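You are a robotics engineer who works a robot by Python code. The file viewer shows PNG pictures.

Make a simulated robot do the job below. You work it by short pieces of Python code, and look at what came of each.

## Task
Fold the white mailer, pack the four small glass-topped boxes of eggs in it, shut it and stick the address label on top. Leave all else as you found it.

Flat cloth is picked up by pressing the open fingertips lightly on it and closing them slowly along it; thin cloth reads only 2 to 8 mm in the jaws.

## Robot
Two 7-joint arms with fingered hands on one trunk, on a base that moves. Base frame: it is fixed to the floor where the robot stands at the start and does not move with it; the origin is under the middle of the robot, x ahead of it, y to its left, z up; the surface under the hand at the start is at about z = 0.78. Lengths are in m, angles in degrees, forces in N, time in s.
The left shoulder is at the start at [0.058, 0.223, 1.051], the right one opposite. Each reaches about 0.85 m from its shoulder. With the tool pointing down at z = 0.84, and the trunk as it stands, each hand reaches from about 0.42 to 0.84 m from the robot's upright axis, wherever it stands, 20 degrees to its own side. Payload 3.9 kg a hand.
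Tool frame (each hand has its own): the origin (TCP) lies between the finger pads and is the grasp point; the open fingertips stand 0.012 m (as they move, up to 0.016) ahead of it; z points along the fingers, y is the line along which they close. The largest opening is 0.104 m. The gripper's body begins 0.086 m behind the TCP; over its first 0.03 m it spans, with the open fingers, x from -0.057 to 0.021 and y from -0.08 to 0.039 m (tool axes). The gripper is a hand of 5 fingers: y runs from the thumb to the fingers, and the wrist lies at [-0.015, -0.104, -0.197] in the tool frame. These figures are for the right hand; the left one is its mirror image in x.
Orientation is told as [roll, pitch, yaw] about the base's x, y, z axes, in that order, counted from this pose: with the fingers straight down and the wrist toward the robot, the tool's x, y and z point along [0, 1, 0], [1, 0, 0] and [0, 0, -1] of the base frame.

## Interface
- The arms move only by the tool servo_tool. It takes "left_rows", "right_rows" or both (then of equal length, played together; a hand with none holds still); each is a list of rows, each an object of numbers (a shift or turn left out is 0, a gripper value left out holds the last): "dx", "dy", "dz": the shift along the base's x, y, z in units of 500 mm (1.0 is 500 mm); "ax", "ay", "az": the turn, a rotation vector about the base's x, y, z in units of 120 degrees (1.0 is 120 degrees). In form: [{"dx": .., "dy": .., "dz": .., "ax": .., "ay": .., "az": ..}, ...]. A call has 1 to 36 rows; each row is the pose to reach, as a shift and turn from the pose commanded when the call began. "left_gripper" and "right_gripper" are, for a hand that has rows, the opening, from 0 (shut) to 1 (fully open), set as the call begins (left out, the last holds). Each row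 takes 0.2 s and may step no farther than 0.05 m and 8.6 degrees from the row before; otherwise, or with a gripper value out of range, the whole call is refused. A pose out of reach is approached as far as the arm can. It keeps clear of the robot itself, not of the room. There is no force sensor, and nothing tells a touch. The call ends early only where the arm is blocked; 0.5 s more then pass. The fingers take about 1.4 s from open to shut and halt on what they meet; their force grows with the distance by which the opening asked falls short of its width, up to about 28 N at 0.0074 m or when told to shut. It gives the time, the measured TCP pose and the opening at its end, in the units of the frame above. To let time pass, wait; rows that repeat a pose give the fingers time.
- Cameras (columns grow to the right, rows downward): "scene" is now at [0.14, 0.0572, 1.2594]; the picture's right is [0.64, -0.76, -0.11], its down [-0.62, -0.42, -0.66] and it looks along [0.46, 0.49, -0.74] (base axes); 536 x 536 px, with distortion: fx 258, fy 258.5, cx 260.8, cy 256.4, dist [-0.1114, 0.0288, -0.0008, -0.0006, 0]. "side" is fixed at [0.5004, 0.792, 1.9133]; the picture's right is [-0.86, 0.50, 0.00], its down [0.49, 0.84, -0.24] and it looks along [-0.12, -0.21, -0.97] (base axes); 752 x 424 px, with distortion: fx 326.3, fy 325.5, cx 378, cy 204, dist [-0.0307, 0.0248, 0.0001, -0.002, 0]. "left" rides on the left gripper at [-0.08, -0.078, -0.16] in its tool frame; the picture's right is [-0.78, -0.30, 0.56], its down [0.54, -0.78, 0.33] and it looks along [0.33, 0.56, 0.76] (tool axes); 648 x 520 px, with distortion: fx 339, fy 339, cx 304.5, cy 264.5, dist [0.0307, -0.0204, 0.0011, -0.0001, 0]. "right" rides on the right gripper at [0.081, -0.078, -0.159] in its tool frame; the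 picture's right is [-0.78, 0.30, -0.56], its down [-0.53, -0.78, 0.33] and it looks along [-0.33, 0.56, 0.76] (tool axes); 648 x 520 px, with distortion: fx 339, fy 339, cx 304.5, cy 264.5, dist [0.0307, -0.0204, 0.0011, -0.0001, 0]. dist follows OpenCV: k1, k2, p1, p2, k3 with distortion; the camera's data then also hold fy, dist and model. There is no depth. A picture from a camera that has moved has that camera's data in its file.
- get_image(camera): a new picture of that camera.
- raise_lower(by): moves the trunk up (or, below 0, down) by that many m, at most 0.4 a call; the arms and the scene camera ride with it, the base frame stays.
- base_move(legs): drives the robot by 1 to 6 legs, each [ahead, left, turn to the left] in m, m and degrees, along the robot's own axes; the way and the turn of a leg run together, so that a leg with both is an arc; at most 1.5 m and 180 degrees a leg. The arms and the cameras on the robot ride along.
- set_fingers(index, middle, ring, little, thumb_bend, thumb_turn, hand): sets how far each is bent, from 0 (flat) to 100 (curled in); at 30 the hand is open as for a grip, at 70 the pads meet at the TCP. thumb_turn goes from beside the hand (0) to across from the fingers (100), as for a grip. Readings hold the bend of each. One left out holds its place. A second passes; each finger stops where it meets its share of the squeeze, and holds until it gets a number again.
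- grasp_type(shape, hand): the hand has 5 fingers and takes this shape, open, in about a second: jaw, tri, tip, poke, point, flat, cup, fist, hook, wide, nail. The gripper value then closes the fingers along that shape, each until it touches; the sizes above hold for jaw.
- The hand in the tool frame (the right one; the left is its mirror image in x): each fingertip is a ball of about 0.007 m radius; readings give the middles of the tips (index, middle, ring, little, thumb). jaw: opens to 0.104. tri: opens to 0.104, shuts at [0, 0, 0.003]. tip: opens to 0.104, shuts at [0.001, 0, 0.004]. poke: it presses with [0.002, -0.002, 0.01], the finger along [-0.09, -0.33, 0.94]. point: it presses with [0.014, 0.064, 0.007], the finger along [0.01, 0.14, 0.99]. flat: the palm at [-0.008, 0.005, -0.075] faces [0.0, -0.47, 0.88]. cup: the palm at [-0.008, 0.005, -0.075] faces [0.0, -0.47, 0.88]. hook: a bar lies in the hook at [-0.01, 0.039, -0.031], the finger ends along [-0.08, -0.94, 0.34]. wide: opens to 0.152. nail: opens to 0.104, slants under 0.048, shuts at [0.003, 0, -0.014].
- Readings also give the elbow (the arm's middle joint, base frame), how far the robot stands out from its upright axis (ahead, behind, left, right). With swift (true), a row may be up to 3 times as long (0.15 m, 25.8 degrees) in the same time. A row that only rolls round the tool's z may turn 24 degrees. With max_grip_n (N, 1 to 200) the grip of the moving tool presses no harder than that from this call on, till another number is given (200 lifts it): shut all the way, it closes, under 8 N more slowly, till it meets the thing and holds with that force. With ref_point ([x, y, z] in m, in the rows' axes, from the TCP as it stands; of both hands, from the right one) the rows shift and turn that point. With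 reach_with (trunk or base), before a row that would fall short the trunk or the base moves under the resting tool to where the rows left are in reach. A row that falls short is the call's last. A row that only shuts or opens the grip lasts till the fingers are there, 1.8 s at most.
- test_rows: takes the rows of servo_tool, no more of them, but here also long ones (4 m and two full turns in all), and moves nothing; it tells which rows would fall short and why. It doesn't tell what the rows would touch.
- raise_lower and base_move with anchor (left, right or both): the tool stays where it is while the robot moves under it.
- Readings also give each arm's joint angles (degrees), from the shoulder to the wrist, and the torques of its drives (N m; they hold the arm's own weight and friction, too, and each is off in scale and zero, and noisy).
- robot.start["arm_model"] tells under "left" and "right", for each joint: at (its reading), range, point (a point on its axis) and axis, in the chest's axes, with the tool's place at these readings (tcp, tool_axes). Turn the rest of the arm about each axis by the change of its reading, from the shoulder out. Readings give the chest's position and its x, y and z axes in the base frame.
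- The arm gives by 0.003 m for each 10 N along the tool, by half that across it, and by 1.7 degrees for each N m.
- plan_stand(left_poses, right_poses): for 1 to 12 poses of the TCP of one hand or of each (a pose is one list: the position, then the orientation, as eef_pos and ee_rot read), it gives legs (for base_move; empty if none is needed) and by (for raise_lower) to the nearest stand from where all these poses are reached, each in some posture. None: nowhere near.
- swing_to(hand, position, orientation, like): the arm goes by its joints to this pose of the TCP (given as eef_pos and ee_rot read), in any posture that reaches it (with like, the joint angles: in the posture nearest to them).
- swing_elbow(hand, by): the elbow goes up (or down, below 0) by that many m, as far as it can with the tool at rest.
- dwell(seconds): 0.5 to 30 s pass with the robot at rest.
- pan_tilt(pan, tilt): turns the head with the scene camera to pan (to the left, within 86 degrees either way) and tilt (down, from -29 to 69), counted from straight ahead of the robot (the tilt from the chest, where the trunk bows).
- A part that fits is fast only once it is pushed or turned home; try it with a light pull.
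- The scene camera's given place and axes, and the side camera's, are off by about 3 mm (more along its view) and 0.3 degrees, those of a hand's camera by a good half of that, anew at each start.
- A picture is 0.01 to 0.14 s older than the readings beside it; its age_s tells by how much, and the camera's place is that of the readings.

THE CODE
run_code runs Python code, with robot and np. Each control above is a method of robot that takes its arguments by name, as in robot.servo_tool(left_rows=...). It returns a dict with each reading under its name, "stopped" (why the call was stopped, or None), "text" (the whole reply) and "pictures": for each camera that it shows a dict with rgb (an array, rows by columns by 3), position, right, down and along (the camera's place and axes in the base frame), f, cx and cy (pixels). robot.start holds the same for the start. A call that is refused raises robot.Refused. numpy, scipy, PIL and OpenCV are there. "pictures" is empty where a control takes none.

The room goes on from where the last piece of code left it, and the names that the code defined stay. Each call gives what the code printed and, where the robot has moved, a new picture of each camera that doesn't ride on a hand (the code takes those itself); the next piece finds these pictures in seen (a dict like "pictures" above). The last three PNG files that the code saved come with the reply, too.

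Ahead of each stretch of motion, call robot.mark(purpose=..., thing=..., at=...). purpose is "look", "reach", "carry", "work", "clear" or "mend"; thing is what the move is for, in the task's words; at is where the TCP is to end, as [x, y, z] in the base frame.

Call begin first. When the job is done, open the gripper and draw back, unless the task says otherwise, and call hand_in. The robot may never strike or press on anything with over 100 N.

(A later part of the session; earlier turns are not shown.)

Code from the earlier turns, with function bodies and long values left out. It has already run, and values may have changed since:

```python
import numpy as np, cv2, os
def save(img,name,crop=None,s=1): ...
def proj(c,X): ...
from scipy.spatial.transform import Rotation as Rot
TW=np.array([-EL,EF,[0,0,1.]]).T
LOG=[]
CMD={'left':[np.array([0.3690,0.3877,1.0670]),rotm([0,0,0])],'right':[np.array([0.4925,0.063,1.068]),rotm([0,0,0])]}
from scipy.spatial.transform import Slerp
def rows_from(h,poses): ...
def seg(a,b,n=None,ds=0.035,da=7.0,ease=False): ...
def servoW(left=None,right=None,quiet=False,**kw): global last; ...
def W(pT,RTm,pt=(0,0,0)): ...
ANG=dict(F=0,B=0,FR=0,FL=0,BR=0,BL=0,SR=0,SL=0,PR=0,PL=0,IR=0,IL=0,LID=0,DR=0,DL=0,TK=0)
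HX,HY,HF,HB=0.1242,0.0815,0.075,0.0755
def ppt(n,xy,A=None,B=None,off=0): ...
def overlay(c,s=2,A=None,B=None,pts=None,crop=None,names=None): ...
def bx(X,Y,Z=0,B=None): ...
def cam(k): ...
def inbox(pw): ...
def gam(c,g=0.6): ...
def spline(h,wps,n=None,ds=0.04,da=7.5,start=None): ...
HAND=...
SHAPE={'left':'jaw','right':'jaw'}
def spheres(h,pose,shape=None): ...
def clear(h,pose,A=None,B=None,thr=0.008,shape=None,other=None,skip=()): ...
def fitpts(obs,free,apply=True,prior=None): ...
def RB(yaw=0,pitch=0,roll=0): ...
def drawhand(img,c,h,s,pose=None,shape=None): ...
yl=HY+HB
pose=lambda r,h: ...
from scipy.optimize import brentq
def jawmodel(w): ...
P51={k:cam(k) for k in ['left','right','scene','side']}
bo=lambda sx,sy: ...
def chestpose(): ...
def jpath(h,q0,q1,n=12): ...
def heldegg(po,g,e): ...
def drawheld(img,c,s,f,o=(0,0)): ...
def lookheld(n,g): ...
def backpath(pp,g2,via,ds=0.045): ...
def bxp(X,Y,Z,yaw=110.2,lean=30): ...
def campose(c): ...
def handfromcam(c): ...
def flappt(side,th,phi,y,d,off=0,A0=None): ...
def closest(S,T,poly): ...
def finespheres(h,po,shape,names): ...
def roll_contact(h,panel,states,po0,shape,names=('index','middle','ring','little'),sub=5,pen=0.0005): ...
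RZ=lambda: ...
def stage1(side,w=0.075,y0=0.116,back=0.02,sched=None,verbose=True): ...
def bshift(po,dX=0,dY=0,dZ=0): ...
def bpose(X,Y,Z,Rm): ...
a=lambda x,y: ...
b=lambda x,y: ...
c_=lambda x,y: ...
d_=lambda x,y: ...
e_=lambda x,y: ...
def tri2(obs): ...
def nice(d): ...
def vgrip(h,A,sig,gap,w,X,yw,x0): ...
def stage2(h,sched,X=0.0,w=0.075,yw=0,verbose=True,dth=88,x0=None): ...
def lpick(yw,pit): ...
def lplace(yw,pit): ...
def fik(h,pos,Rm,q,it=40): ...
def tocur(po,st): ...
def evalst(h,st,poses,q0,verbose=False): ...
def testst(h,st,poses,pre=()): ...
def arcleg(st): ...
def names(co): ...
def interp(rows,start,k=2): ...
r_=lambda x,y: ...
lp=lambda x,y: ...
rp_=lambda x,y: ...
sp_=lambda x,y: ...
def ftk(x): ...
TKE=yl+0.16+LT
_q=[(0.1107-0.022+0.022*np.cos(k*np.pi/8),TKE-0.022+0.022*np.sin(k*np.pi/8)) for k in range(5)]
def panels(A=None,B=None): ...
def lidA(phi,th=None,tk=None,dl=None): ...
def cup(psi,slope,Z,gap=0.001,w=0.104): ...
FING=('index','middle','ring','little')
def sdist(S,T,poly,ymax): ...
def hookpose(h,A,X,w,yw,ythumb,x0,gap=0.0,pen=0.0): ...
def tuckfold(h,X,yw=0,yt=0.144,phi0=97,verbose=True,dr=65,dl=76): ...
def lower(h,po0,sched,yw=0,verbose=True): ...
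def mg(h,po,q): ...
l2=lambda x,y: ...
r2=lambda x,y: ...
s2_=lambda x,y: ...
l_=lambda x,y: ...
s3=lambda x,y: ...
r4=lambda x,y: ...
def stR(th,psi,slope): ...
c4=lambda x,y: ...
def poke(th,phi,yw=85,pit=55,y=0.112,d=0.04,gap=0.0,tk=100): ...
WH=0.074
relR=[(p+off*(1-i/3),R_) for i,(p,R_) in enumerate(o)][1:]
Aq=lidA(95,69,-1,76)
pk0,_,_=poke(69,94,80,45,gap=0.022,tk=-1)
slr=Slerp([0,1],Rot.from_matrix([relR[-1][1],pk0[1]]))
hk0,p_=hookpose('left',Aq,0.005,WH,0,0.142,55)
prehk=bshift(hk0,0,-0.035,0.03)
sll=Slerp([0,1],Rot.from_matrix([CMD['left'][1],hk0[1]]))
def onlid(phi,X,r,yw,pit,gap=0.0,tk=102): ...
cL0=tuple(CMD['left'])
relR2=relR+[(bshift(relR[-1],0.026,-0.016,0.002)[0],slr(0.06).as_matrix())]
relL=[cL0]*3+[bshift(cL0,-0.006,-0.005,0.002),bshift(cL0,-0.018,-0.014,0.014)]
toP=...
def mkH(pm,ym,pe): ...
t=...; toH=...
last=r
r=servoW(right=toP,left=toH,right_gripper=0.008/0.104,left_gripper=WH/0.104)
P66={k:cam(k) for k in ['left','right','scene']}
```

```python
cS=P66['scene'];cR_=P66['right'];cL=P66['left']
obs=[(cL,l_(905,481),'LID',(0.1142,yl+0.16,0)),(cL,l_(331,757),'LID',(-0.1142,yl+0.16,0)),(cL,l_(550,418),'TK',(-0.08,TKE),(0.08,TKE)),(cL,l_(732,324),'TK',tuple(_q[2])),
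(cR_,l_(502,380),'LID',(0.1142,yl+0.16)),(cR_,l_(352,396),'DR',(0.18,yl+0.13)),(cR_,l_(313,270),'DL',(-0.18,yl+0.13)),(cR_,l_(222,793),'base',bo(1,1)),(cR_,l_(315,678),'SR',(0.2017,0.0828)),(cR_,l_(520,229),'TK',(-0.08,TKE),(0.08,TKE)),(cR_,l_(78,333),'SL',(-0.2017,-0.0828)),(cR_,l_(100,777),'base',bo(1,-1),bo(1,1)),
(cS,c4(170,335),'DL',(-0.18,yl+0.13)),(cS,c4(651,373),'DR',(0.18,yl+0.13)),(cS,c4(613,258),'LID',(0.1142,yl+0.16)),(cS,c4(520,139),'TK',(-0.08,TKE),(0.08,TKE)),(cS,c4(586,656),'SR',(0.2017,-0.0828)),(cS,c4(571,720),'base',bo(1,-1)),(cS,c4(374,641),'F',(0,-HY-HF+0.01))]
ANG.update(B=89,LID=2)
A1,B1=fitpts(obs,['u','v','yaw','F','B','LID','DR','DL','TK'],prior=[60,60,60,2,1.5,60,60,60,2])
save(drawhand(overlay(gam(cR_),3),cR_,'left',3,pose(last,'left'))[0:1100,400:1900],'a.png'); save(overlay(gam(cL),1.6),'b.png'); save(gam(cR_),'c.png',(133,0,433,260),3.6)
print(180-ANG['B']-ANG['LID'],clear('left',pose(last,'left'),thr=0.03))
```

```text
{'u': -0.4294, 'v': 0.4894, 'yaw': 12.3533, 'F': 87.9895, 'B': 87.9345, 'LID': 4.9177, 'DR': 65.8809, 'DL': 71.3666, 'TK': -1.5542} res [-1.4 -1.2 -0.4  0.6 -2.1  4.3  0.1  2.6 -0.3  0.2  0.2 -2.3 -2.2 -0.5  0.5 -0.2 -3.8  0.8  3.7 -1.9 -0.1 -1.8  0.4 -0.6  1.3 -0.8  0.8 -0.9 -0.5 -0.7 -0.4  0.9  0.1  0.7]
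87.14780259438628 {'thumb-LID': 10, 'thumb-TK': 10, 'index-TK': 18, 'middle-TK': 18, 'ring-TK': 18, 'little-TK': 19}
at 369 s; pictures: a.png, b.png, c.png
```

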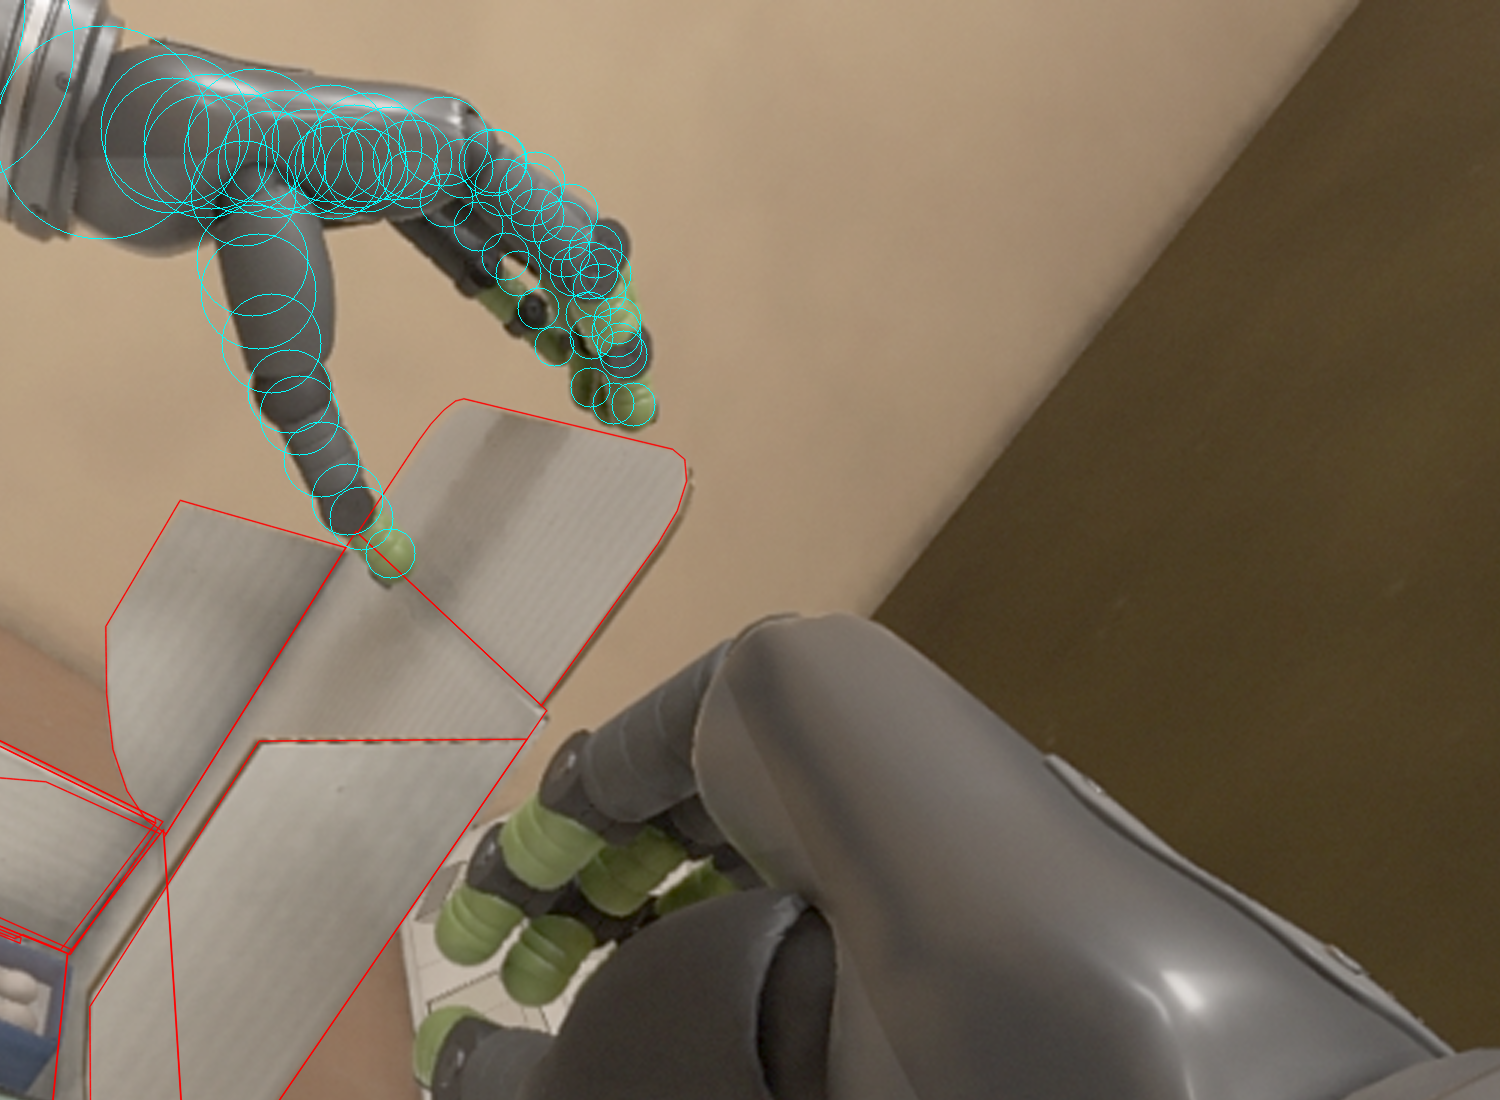

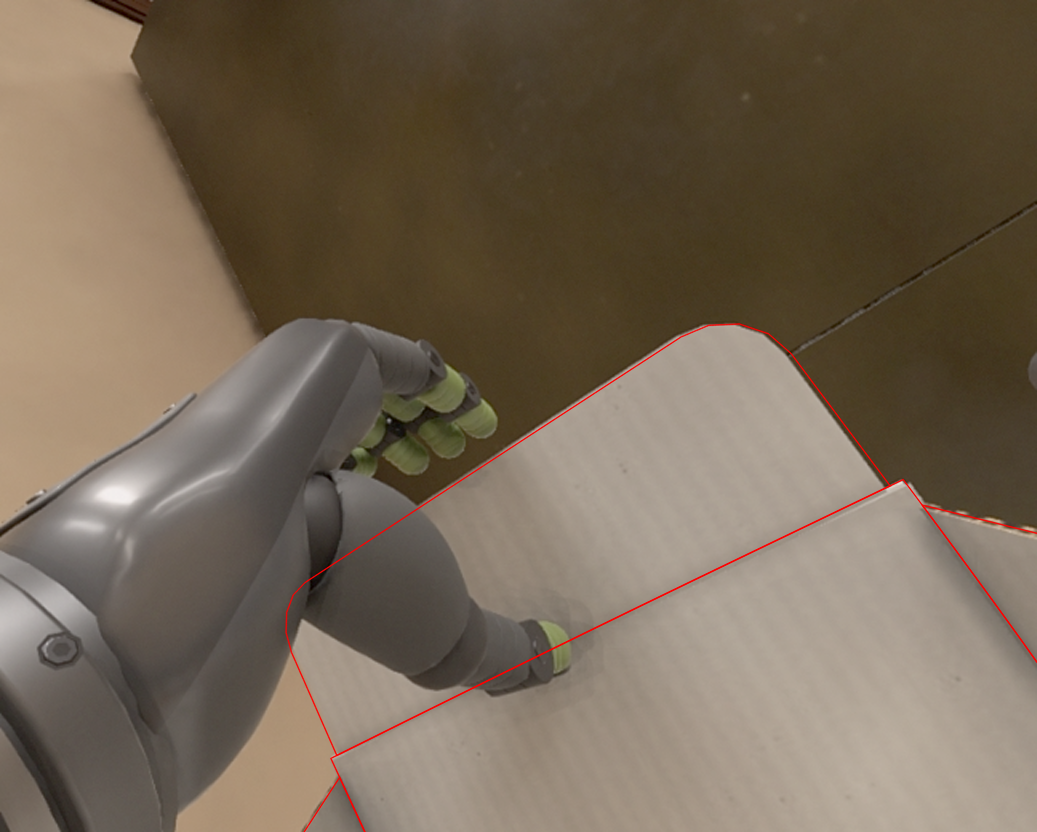

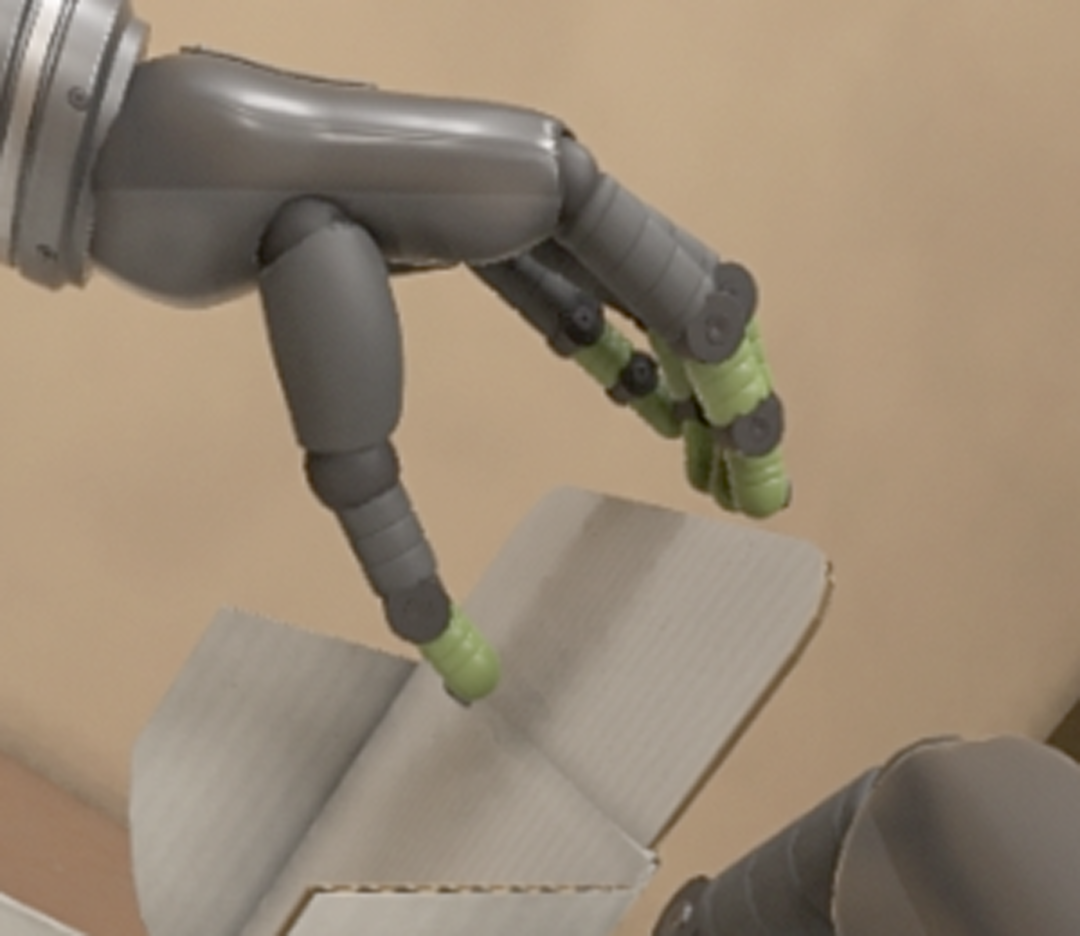

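```python
save(gam(P66['right']),'a.png',(140,330,240,440),9); save(overlay(gam(P66['right']),9,crop=(140,330,240,440)),'b.png'); save(gam(P51['right']),'c.png',(135,50,235,110),10)
```

```text
at 369 s; pictures: a.png, b.png, c.png
```

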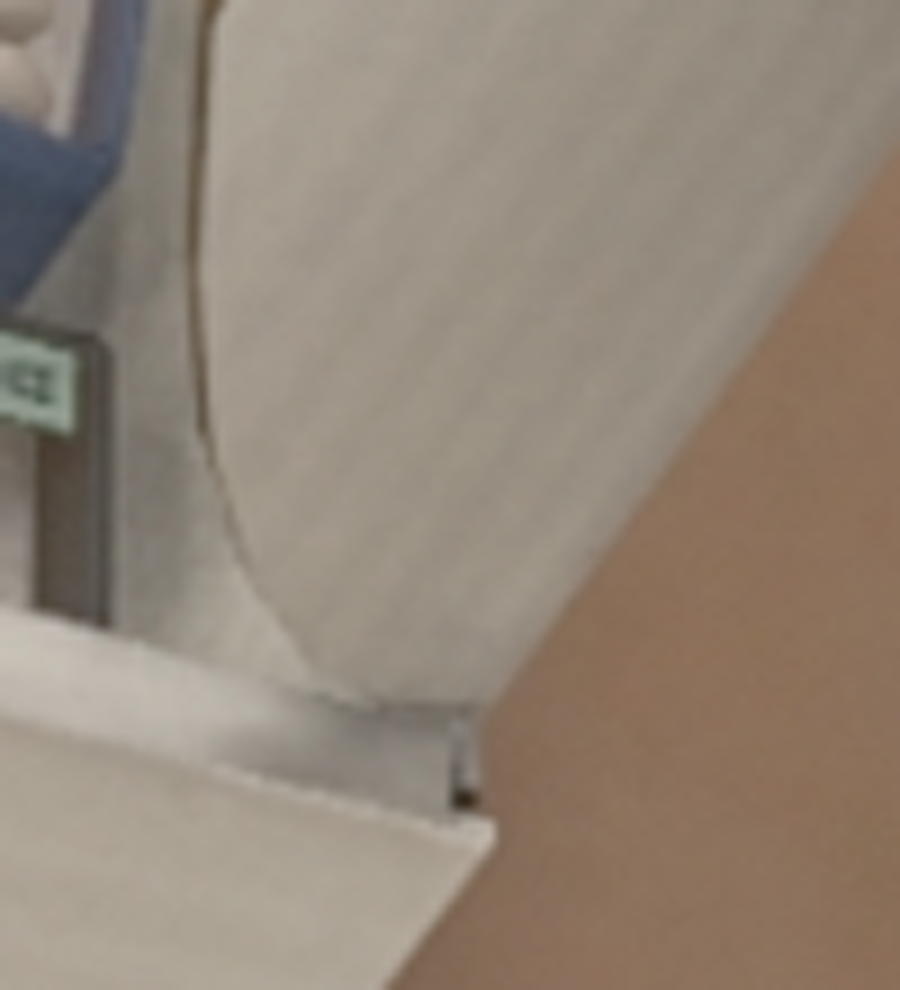

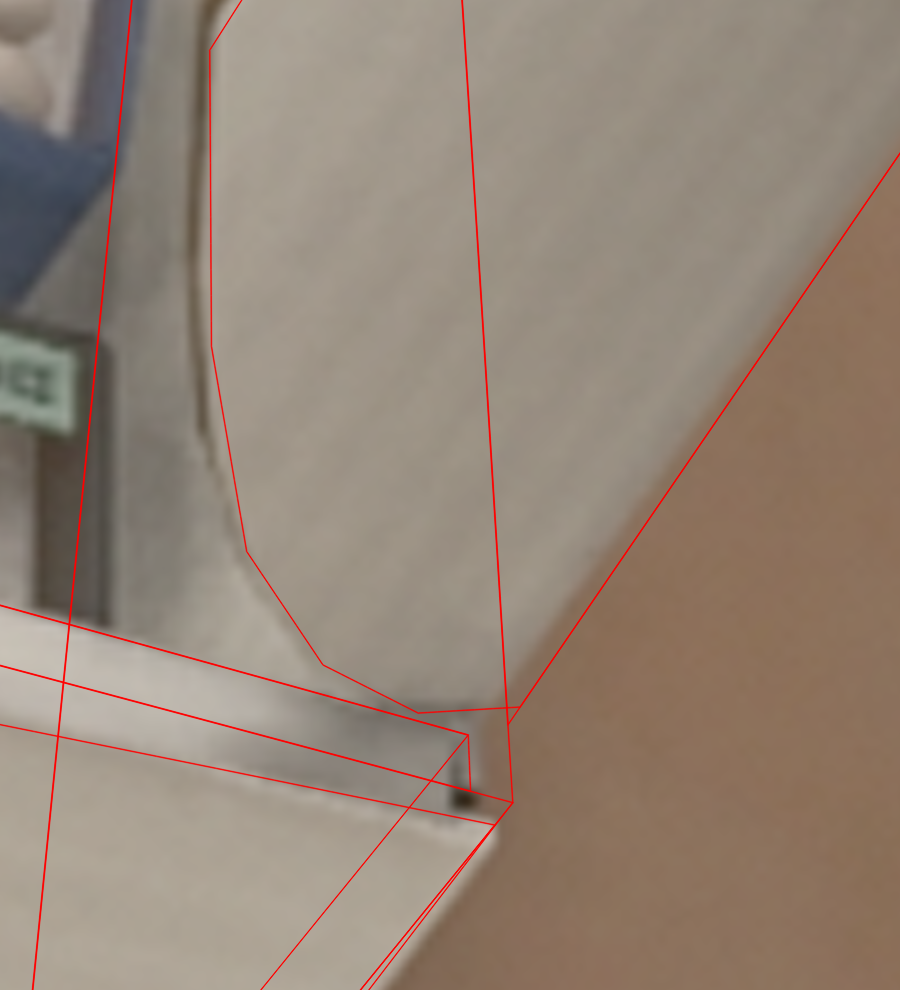

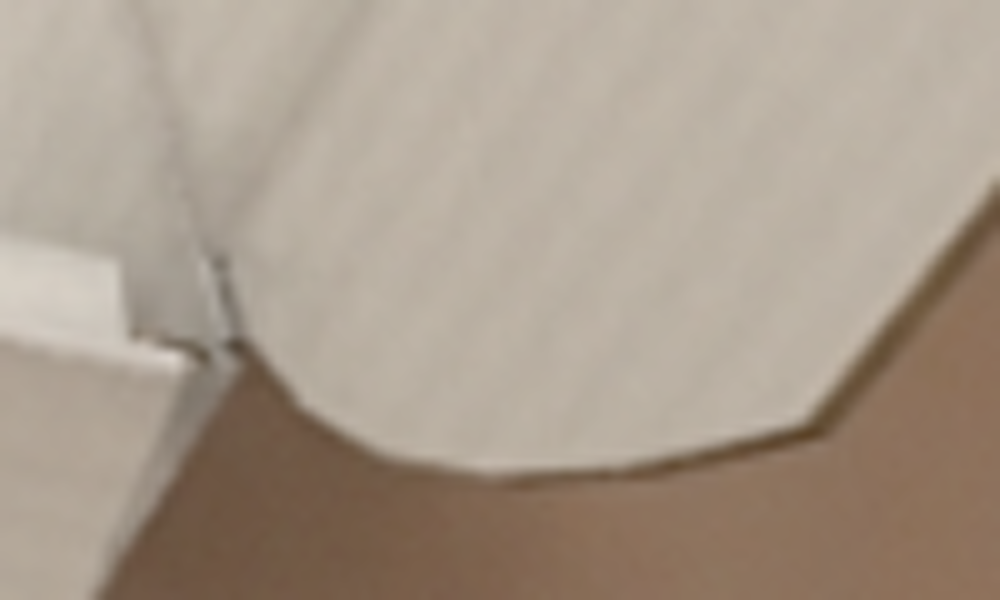

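```python
import inspect
P67={k:cam(k) for k in ('scene','side','left','right')}
save(overlay(P67['scene'],2),'a.png'); save(overlay(P67['right'],1.6),'b.png'); save(P67['left'],'c.png',s=1.6)
print(np.round(inbox(CMD['left'][0]),4),np.round(inbox(CMD['right'][0]),4))
print(last['left_joint angles'],last['right_joint angles'])
```

```text
[0.0034 0.0712 0.2833] [0.1676 0.0707 0.1906]
[62.6, 24.6, -73.8, 103.3, 140.9, 62.7, -91.6] [49.0, 31.8, -24.3, 69.0, -64.9, 66.6, 110.2]
at 369 s; pictures: a.png, b.png, c.png
```

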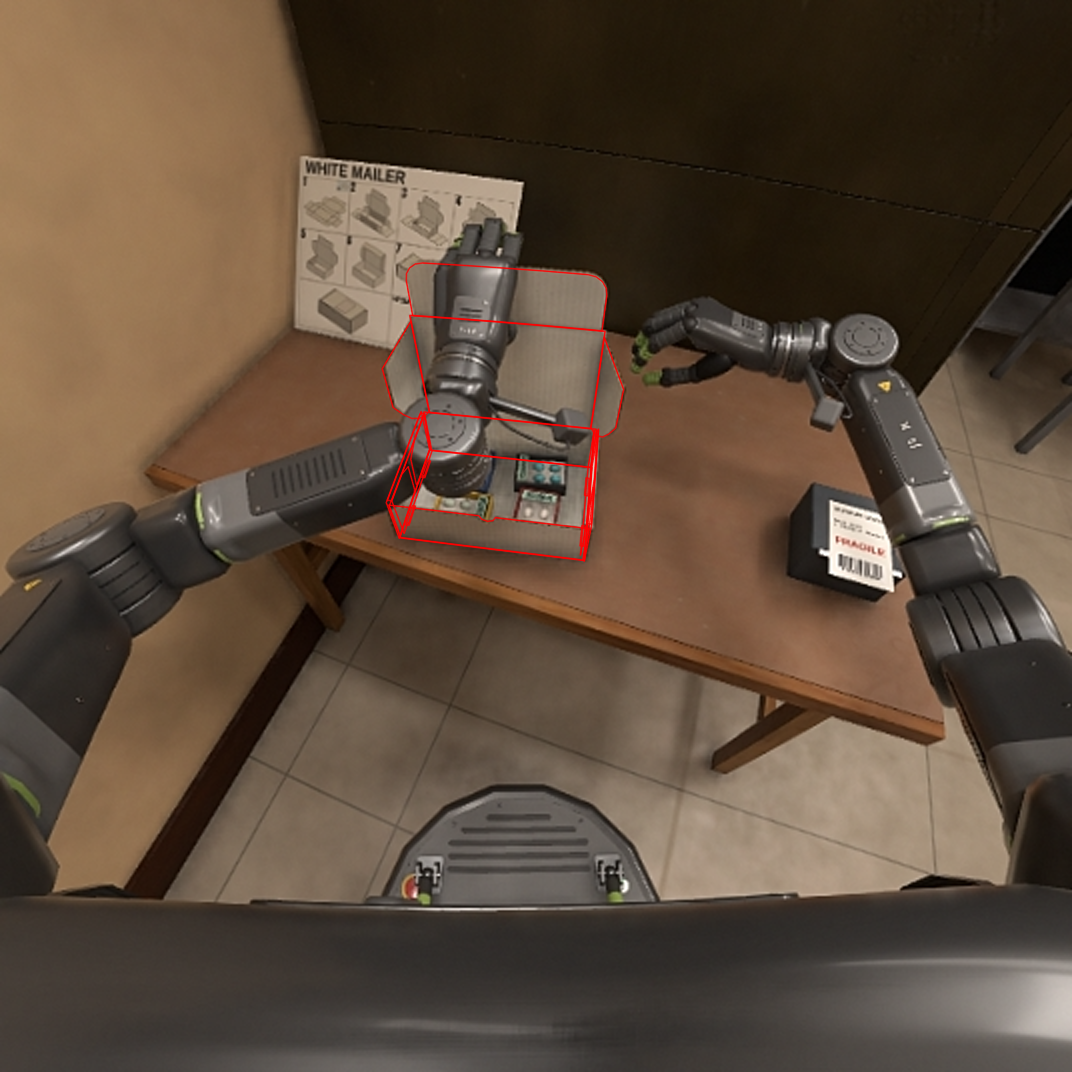

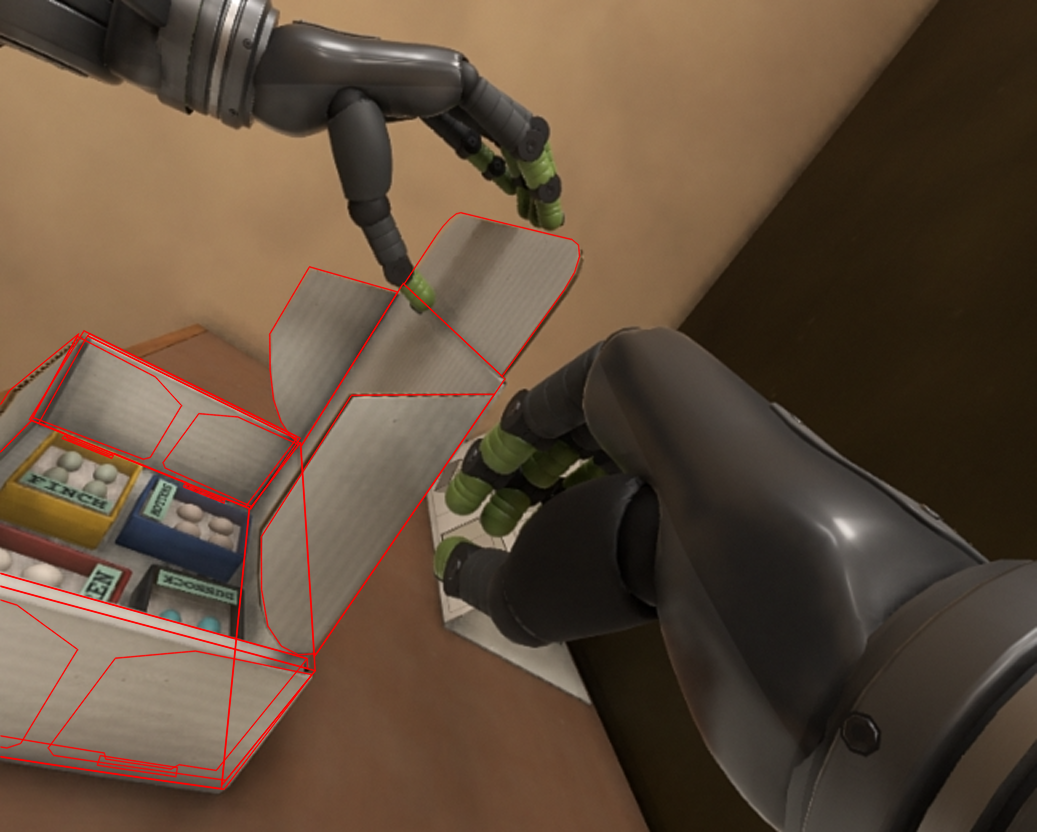

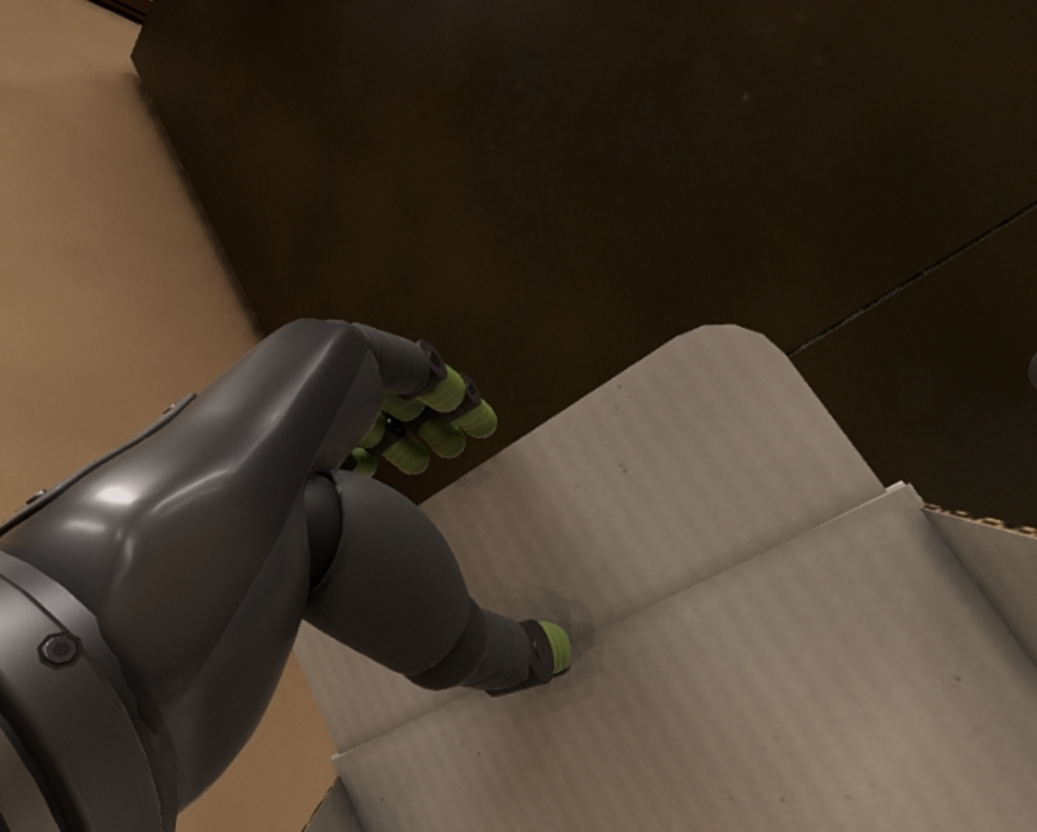

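```python
print(WH,yl,TKE-yl-0.16, 180-ANG['B']-ANG['LID'])
def lidB(phi,tk,b=None,dr=65,dl=71):
    A=dict(ANG); A['B']=b if b is not None else float(np.clip(88+(87-phi)*0.5,84.5,89.5)); A['LID']=180-phi-A['B']; A['TK']=tk; A['DR']=dr; A['DL']=dl; return A
shp=jawmodel(WH)
for yt in (0.135,0.142,0.148):
  print('yt',yt)
  for tk in (-1.5,7,15,23,31,40):
    A=lidB(87,tk); po,p=hookpose('left',A,0.005,WH,0,yt,60+tk)
    if po is None: print(tk,None); continue
    S,lab=finespheres('left',po,shp,FING); d,q,n,i=closest(S,*panels(A)['TK']); n=RZ().T@n
    print(tk,round(p,1),np.round(inbox(po[0]),3),lab[i],'s',round((q[1]-yl-0.16)*1000),'n_el',round(np.degrees(np.arctan2(n[2],n[1]))),nice(clear('left',po,A,shape=shp,thr=0.006)))
```

```text
0.074 0.157 0.06669999999999998 87.14780259438628
yt 0.135
-1.5 52.5 [0.005 0.094 0.247] ('little', 39) s 67 n_el 74 {'thumb-LID': 0, 'index-TK': 2, 'little-TK': 0}
7 61.0 [0.005 0.088 0.25 ] ('little', 34) s 67 n_el 79 {'thumb-LID': 0, 'index-TK': 2, 'little-TK': 0}
15 69.9 [0.005 0.082 0.253] ('little', 29) s 67 n_el 84 {'thumb-LID': 0, 'index-TK': 2, 'little-TK': 0}
23 79.5 [0.005 0.075 0.254] ('little', 21) s 67 n_el 84 {'thumb-LID': 0, 'index-TK': 2, 'little-TK': 0}
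31 89.8 [0.005 0.067 0.254] ('little', 14) s 67 n_el 90 {'thumb-LID': 0, 'index-TK': 2, 'little-TK': 0}
40 101.9 [0.005 0.057 0.253] ('little', 5) s 67 n_el 98 {'wrist-F': -8, 'thumb-LID': 0, 'index-TK': 3, 'little-TK': 0}
yt 0.142
-1.5 67.9 [0.005 0.083 0.259] ('little', 9) s 67 n_el 64 {'thumb-LID': 0, 'index-TK': 2, 'little-TK': 1}
7 76.7 [0.005 0.076 0.261] ('little', 6) s 67 n_el 76 {'thumb-LID': 0, 'index-TK': 3, 'little-TK': 0}
15 85.5 [0.005 0.07  0.261] ('little', 2) s 67 n_el 80 {'thumb-LID': 0, 'index-TK': 3, 'little-TK': 0}
23 102.2 [0.005 0.057 0.26 ] ('index', 4) s 67 n_el 89 {'wrist-F': -3, 'thumb-LID': 0, 'index-TK': 1, 'middle-TK': 1, 'ring-TK': 0}
31 None
40 None
yt 0.148
-1.5 None
7 None
15 None
23 None
31 None
40 None
at 369 s; pictures: none, as the robot has not moved
```

```python
def sideview(items,s=1500,Y0=-0.26,Z1=0.40,w=0.44,h=0.42):
    "items: (hand,pose,shape,A)"
    img=np.full((int(h*s),int(w*s),3),255,np.uint8)
    P=lambda p:(int((p[1]-Y0)*s),int((Z1-p[2])*s))
    done=False
    for hd,po,shp_,A in items:
        if A is not None:
            for n,(T,poly) in panels(A).items():
                if n in('base','F','B','LID','TK','DR','SR'):
                    Q=[inbox(TW@(T[:3,:3]@p+T[:3,3])) for p in poly]
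                    for a,b in zip(Q,Q[1:]+Q[:1]): cv2.line(img,P(a),P(b),(200,0,0) if n in('LID','TK') else (170,170,170),2 if n in('LID','TK') else 1,cv2.LINE_AA)
        if po is not None:
            for n,S in spheres(hd,po,shp_).items():
                col={'index':(0,0,255),'middle':(0,140,255),'ring':(0,170,0),'little':(200,0,200),'thumb':(0,0,0)}.get(n,(120,120,120))
                for p in S: cv2.circle(img,P(inbox(TW@p[:3])),int(p[3]*s),col,1,cv2.LINE_AA)
    return img
ims=[]
for yt in (0.135,0.139,0.142):
    A=lidB(87,-1.5); po,p=hookpose('left',A,0.005,WH,0,yt,60); print(yt,p)
    ims.append(sideview([('left',po,shp,A)],s=2200,Y0=-0.05,Z1=0.36,w=0.2,h=0.2))
save(np.hstack(ims),'a.png')
save(sideview([('left',CMD['left'],shp,ANG)]),'b.png')
```

```text
0.135 52.51815198195675
0.139 61.65701976335854
0.142 67.89964163799394
at 369 s; pictures: a.png, b.png
```

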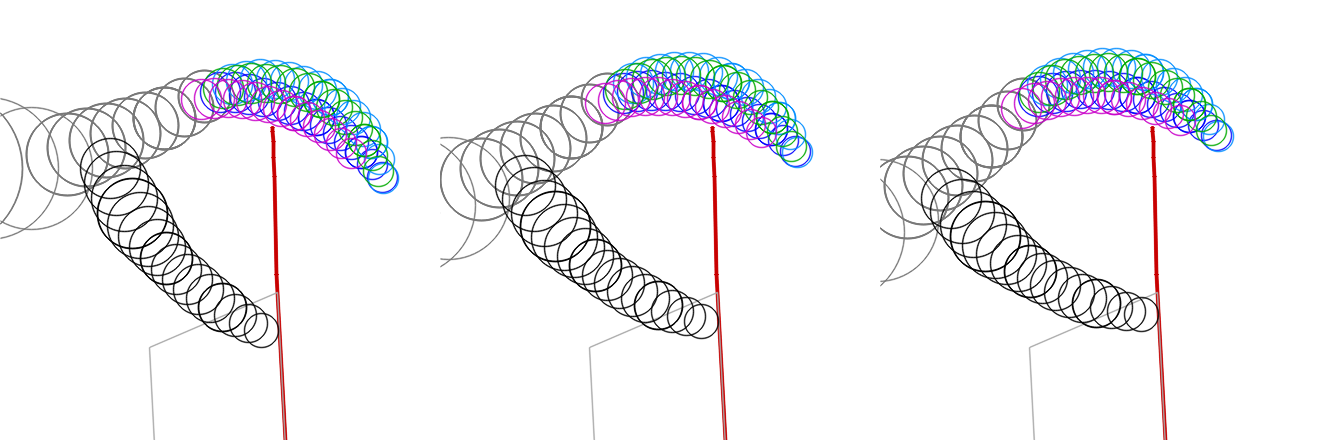

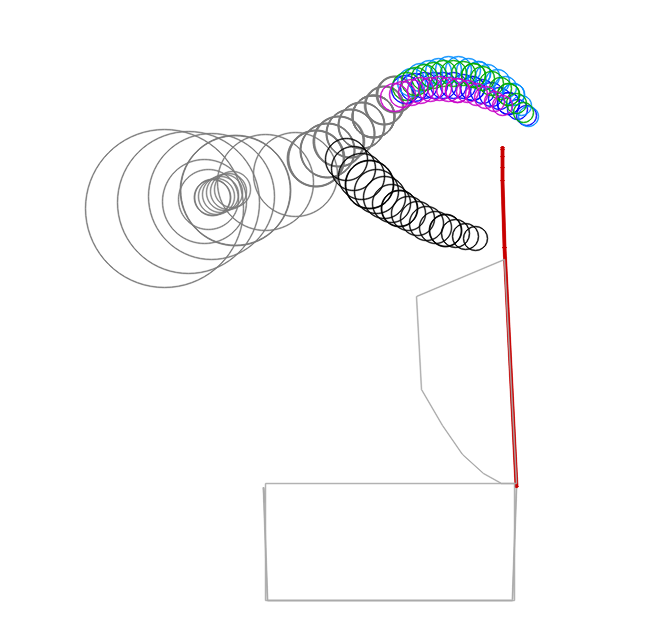

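```python
XT=0.004; yw0=-4
def plan_tuck(X=XT,yw=yw0,verbose=True):
    out=[];As=[];pits=[]
    for tk,phi,yt in ((-1.5,87.2,0.1385),(8,88,0.138),(17,88.5,0.137),(26,89,0.1355),(35,89.5,0.133)):
        A=lidB(phi,tk,88); po,p=hookpose('left',A,X,WH,yw,yt,60+tk); out.append(po); As.append(A); pits.append(p)
    sch=((45,89.5,p),(57,89.5,p-2),(70,89.5,p-5),(83,89.5,p-9),(95,89.5,p-12),(104,89.5,p-14))
    st=[(As[-1],RB(yw,p,0))]+[(lidB(phi,tk,88),RB(yw,pit,0)) for tk,phi,pit in sch]
    o,info=roll_contact('left','TK',st,out[-1],shp,pen=0.0)
    out+=o[1:]; As+=[s[0] for s in st[1:]]; pits+=[s[2] for s in sch]
    if verbose:
        for A,po,pt in zip(As,out,pits):
            r=[]
            for f in FING:
                S,lab=finespheres('left',po,shp,(f,)); d,q,n,i=closest(S,*panels(A)['TK']); n=RZ().T@n
                r.append((f[0],round(d*1000),lab[i][1],round((q[1]-yl-0.16)*1000),round(np.degrees(np.arctan2(n[2],n[1])))))
            print(round(A['TK']),round(pt),np.round(inbox(po[0]),3),r,{k:v for k,v in nice(clear('left',po,A,shape=shp,thr=0.02)).items() if not k.endswith('TK')})
    return out,As,pits
TP,TA,TPIT=plan_tuck()
save(np.vstack([np.hstack([sideview([('left',TP[i],shp,TA[i])],s=1100,Y0=-0.27,Z1=0.35,w=0.38,h=0.37) for i in r]) for r in ((0,2,4),(6,8,10))]),'a.png')
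```

```text
-2 63 [0.005 0.087 0.254] [('i', 1, 37, 67, 68), ('m', 12, 43, 67, 68), ('r', 10, 39, 67, 68), ('l', 0, 23, 67, 73)] {'thumb-LID': 0}
8 70 [0.005 0.084 0.256] [('i', 1, 37, 67, 81), ('m', 12, 41, 67, 73), ('r', 10, 37, 67, 74), ('l', 0, 21, 67, 77)] {'thumb-LID': 0}
17 76 [0.005 0.08  0.256] [('i', 2, 35, 67, 83), ('m', 13, 41, 67, 81), ('r', 10, 37, 67, 82), ('l', 0, 21, 67, 87)] {'thumb-LID': 0}
26 83 [0.004 0.077 0.255] [('i', 2, 35, 67, 92), ('m', 13, 40, 67, 85), ('r', 10, 34, 67, 80), ('l', 0, 21, 67, 96)] {'thumb-LID': 0}
35 87 [0.004 0.074 0.253] [('i', 2, 37, 67, 97), ('m', 13, 41, 67, 90), ('r', 11, 39, 67, 95), ('l', 0, 21, 67, 92)] {'thumb-LID': 0}
45 87 [0.004 0.065 0.246] [('i', 2, 37, 67, 97), ('m', 13, 41, 67, 90), ('r', 11, 39, 67, 95), ('l', 0, 21, 67, 92)] {'thumb-LID': 9}
57 85 [0.004 0.055 0.234] [('i', 2, 37, 67, 96), ('m', 13, 41, 67, 88), ('r', 10, 39, 67, 93), ('l', 0, 21, 67, 90)] {}
70 82 [0.004 0.046 0.219] [('i', 2, 37, 67, 93), ('m', 7, 0, 33, 70), ('r', 8, 0, 36, 70), ('l', 0, 21, 67, 87)] {}
83 78 [0.004 0.04  0.206] [('i', 0, 0, 32, 84), ('m', 0, 0, 29, 84), ('r', 2, 0, 32, 84), ('l', 2, 0, 46, 84)] {}
95 75 [0.003 0.038 0.2  ] [('i', 0, 0, 29, 96), ('m', 0, 0, 27, 96), ('r', 2, 0, 30, 96), ('l', 6, 0, 43, 96)] {}
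104 73 [0.003 0.038 0.197] [('i', 1, 0, 28, 104), ('m', 0, 0, 26, 104), ('r', 3, 0, 28, 104), ('l', 9, 0, 40, 104)] {}
at 369 s; pictures: a.png
```

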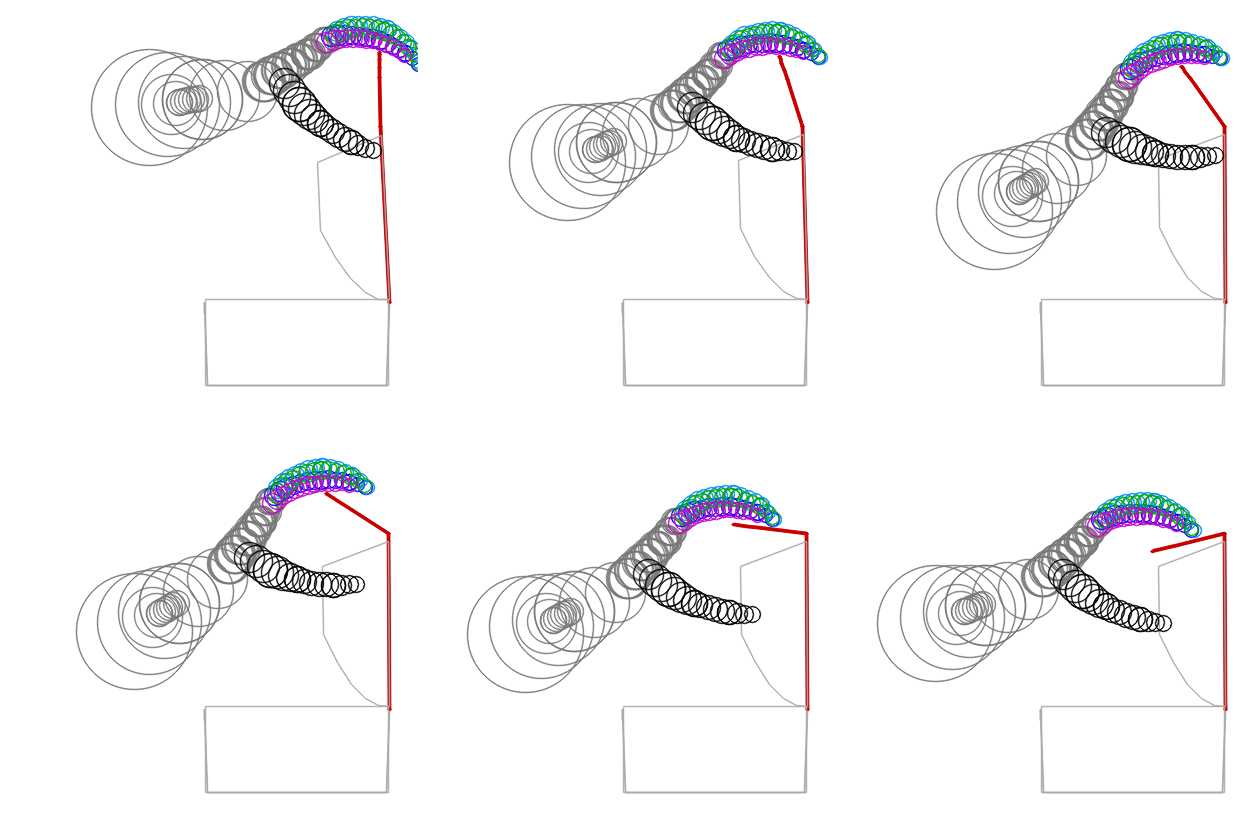

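```python
c=P67['right']; s=5
img=cv2.resize(c['rgb'],None,fx=s,fy=s,interpolation=cv2.INTER_CUBIC); raw=img.copy()
sp=spheres('left',pose(last,'left'),shp)
for n,col in (('index',(0,255,255)),('little',(255,0,255)),('thumb',(255,255,0))):
    for p in sp[n]:
        pw=TW@p[:3]; q=(proj(c,pw)+0.5)*s-0.5; z=(pw-c['position'])@c['along']
        cv2.circle(img,tuple(np.round(q).astype(int).tolist()),int(c['f']*p[3]/z*s),col,1)
cr=(200*s,20*s,380*s,210*s)
save(np.hstack([gam(raw,0.7)[cr[1]:cr[3],cr[0]:cr[2]] if False else raw[cr[1]:cr[3],cr[0]:cr[2]],img[cr[1]:cr[3],cr[0]:cr[2]]]),'a.png')
print([k for k in last if k.startswith('left')]); print({k:last[k] for k in last if k.startswith('left') and ('tip' in k or 'finger' in k or 'bend' in k)})
print(np.round(inbox(c['position']),3))
```

```text
['left_eef_pos', 'left_ee_rot', 'left_grip_width', 'left_shape', 'left_bend', 'left_fingertips', 'left_joint angles', 'left_joint torques', 'left_elbow', "left joints allow a turn about the tool's z of"]
{'left_bend': [42.0, 41.0, 41.0, 41.0, 41.0, 99.0], 'left_fingertips': [[-0.0064, 0.0435, 0.0045], [0.0119, 0.044, 0.0043], [0.0275, 0.0443, 0.0006], [0.0426, 0.0463, -0.0137], [0.0002, -0.0448, 0.0027]]}
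[ 0.319 -0.035  0.249]
at 369 s; pictures: a.png
```

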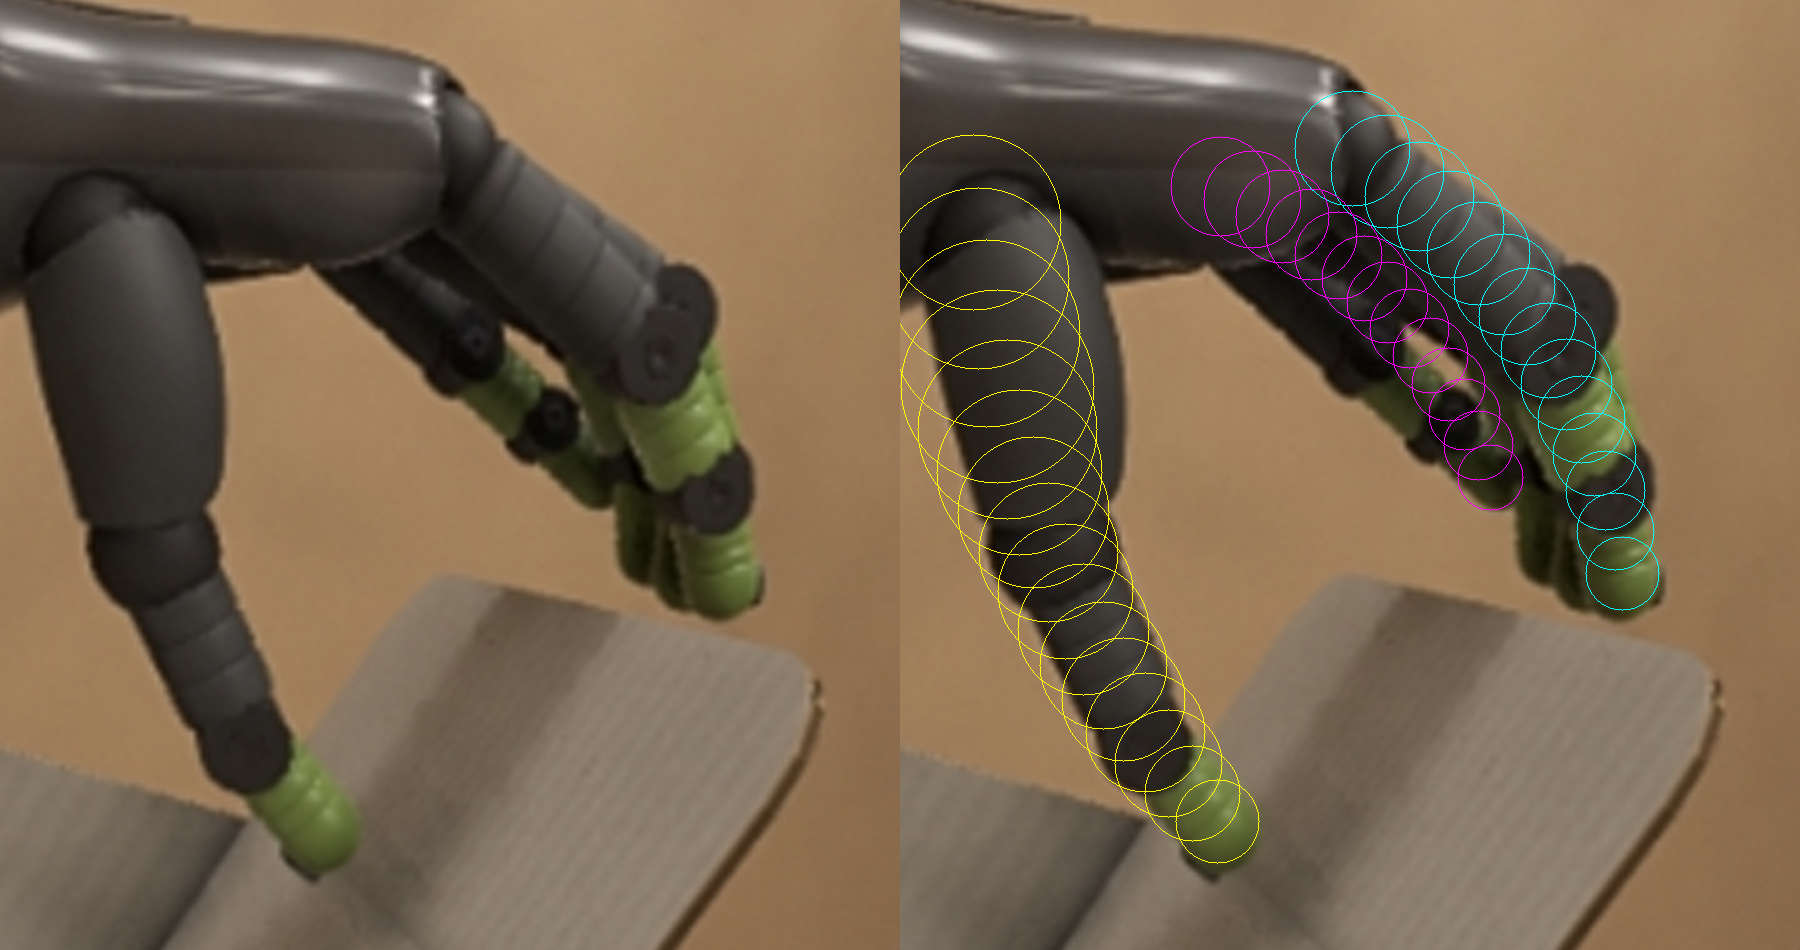

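```python
_jawmodel0=jawmodel
def jawmodel(w):
    k=_jawmodel0(w)
    if k=='jaw': return k
    S=HAND[k]['little']; L=np.r_[0,np.cumsum(np.linalg.norm(np.diff(S[:,:3],axis=0),axis=1))]
    S[:,1]-=0.0115*np.minimum(1,L/0.032)*np.clip((0.104-w)/0.03,0,1)
    return k
shp=jawmodel(WH)
img=cv2.resize(c['rgb'],None,fx=s,fy=s,interpolation=cv2.INTER_CUBIC)
sp=spheres('left',pose(last,'left'),shp)
for n,col in (('little',(255,0,255)),('middle',(0,255,255))):
    for p in sp[n]:
        pw=TW@p[:3]; q=(proj(c,pw)+0.5)*s-0.5; z=(pw-c['position'])@c['along']
        cv2.circle(img,tuple(np.round(q).astype(int).tolist()),int(c['f']*p[3]/z*s),col,1)
save(img[cr[1]:cr[3],cr[0]:cr[2]],'b.png')
def hook2(A,X,yw,L,pit=None,h='left'):
    "edge of the tuck touches the index L from its tip; the pitch follows from the thumb on the lid"
    S=HAND[shp]['index']; Ls=np.r_[0,np.cumsum(np.linalg.norm(np.diff(S[:,:3],axis=0),axis=1))]
    f=lambda l:np.array([np.interp(l,Ls,S[:,k]) for k in range(4)]); p=f(L); t=f(L-0.003)[:3]-f(L+0.003)[:3]; t/=np.linalg.norm(t)
    n=np.array([0,-t[2],t[1]]); n/=np.linalg.norm(n); cp=(p[:3]+n*p[3])*[-1 if h=='left' else 1,1,1]
    e=ppt('TK',(X,TKE),A,off=-0.001); mk=lambda pt:W(e,RB(yw,pt,0),cp)
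    if pit is None:
        T=panels(A)['LID'][0]; g=lambda pt:((spheres(h,mk(pt),shp)['thumb'][0,:3]-T[:3,3])@T[:3,2])-0.008
        pit=brentq(g,40,115)
    return mk(pit),pit
def plan_tuck(X=XT+0.006,yw=yw0,L=0.024,verbose=True):
    out=[];As=[];pits=[]
    for tk,phi in ((-1.5,87.2),(8,88),(17,88.8),(27,89.5)):
        A=lidB(phi,tk,88); po,p=hook2(A,X,yw,L); out.append(po); As.append(A); pits.append(p)
    sch=((36,89.5,p+1),(46,89.5,p+1),(57,89.5,p-1),(70,89.5,p-4),(83,89.5,p-8),(95,89.5,p-11),(104,89.5,p-13))
    st=[(As[-1],RB(yw,p,0))]+[(lidB(phi,tk,88),RB(yw,pit,0)) for tk,phi,pit in sch]
    o,info=roll_contact('left','TK',st,out[-1],shp,names=('index','middle','ring'),pen=0.0)
    out+=o[1:]; As+=[s_[0] for s_ in st[1:]]; pits+=[s_[2] for s_ in sch]
    if verbose:
        for A,po,pt in zip(As,out,pits):
            r=[]
            for f in FING:
                S,lab=finespheres('left',po,shp,(f,)); d,q,n,i=closest(S,*panels(A)['TK']); n=RZ().T@n
                r.append((f[0],round(d*1000),lab[i][1],round((q[1]-yl-0.16)*1000),round(np.degrees(np.arctan2(n[2],n[1])))))
            print(round(A['TK']),round(pt),np.round(inbox(po[0]),3),r,{k:v for k,v in nice(clear('left',po,A,shape=shp,thr=0.025)).items() if not k.endswith('TK')})
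    return out,As,pits
TP,TA,TPIT=plan_tuck()
save(np.vstack([np.hstack([sideview([('left',TP[i],shp,TA[i])],s=1100,Y0=-0.25,Z1=0.35,w=0.38,h=0.37) for i in r]) for r in ((0,2,4),(6,8,10))]),'a.png')
```

```text
-2 70 [0.004 0.082 0.257] [('i', -1, 25, 67, 73), ('m', 8, 26, 67, 60), ('r', 7, 21, 67, 54), ('l', -6, 11, 67, 94)] {'thumb-LID': 0}
8 77 [0.004 0.079 0.258] [('i', -1, 25, 67, 79), ('m', 8, 26, 67, 66), ('r', 6, 23, 67, 66), ('l', -6, 11, 67, 102)] {'thumb-LID': 0}
17 83 [0.005 0.076 0.257] [('i', -1, 25, 67, 85), ('m', 8, 26, 67, 72), ('r', 6, 24, 67, 78), ('l', -7, 11, 67, 111)] {'thumb-LID': 0}
27 89 [0.005 0.073 0.255] [('i', -1, 25, 67, 92), ('m', 8, 26, 67, 79), ('r', 6, 24, 67, 84), ('l', -7, 11, 67, 124)] {'thumb-LID': 0}
36 90 [0.005 0.065 0.251] [('i', 0, 25, 67, 93), ('m', 9, 26, 67, 80), ('r', 7, 21, 67, 74), ('l', -6, 11, 67, 112)] {'thumb-LID': 8}
46 90 [0.005 0.056 0.243] [('i', 0, 25, 67, 93), ('m', 9, 26, 67, 80), ('r', 7, 21, 67, 74), ('l', -6, 11, 67, 112)] {'thumb-LID': 16}
57 88 [0.005 0.046 0.232] [('i', 0, 25, 67, 91), ('m', 9, 26, 67, 78), ('r', 7, 21, 67, 72), ('l', -6, 11, 67, 109)] {}
70 85 [0.005 0.037 0.218] [('i', 0, 25, 67, 88), ('m', 3, 0, 43, 70), ('r', 4, 0, 46, 70), ('l', -6, 11, 67, 105)] {}
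83 81 [0.005 0.032 0.206] [('i', 0, 0, 42, 84), ('m', 0, 0, 40, 84), ('r', 1, 0, 43, 84), ('l', -2, 13, 67, 101)] {}
95 78 [0.005 0.03  0.199] [('i', 0, 0, 40, 96), ('m', 0, 0, 38, 96), ('r', 2, 0, 40, 96), ('l', 5, 14, 67, 99)] {}
104 76 [0.004 0.029 0.193] [('i', 1, 0, 39, 104), ('m', 0, 0, 37, 104), ('r', 2, 0, 39, 104), ('l', 9, 0, 51, 104)] {}
at 369 s; pictures: b.png, a.png
```

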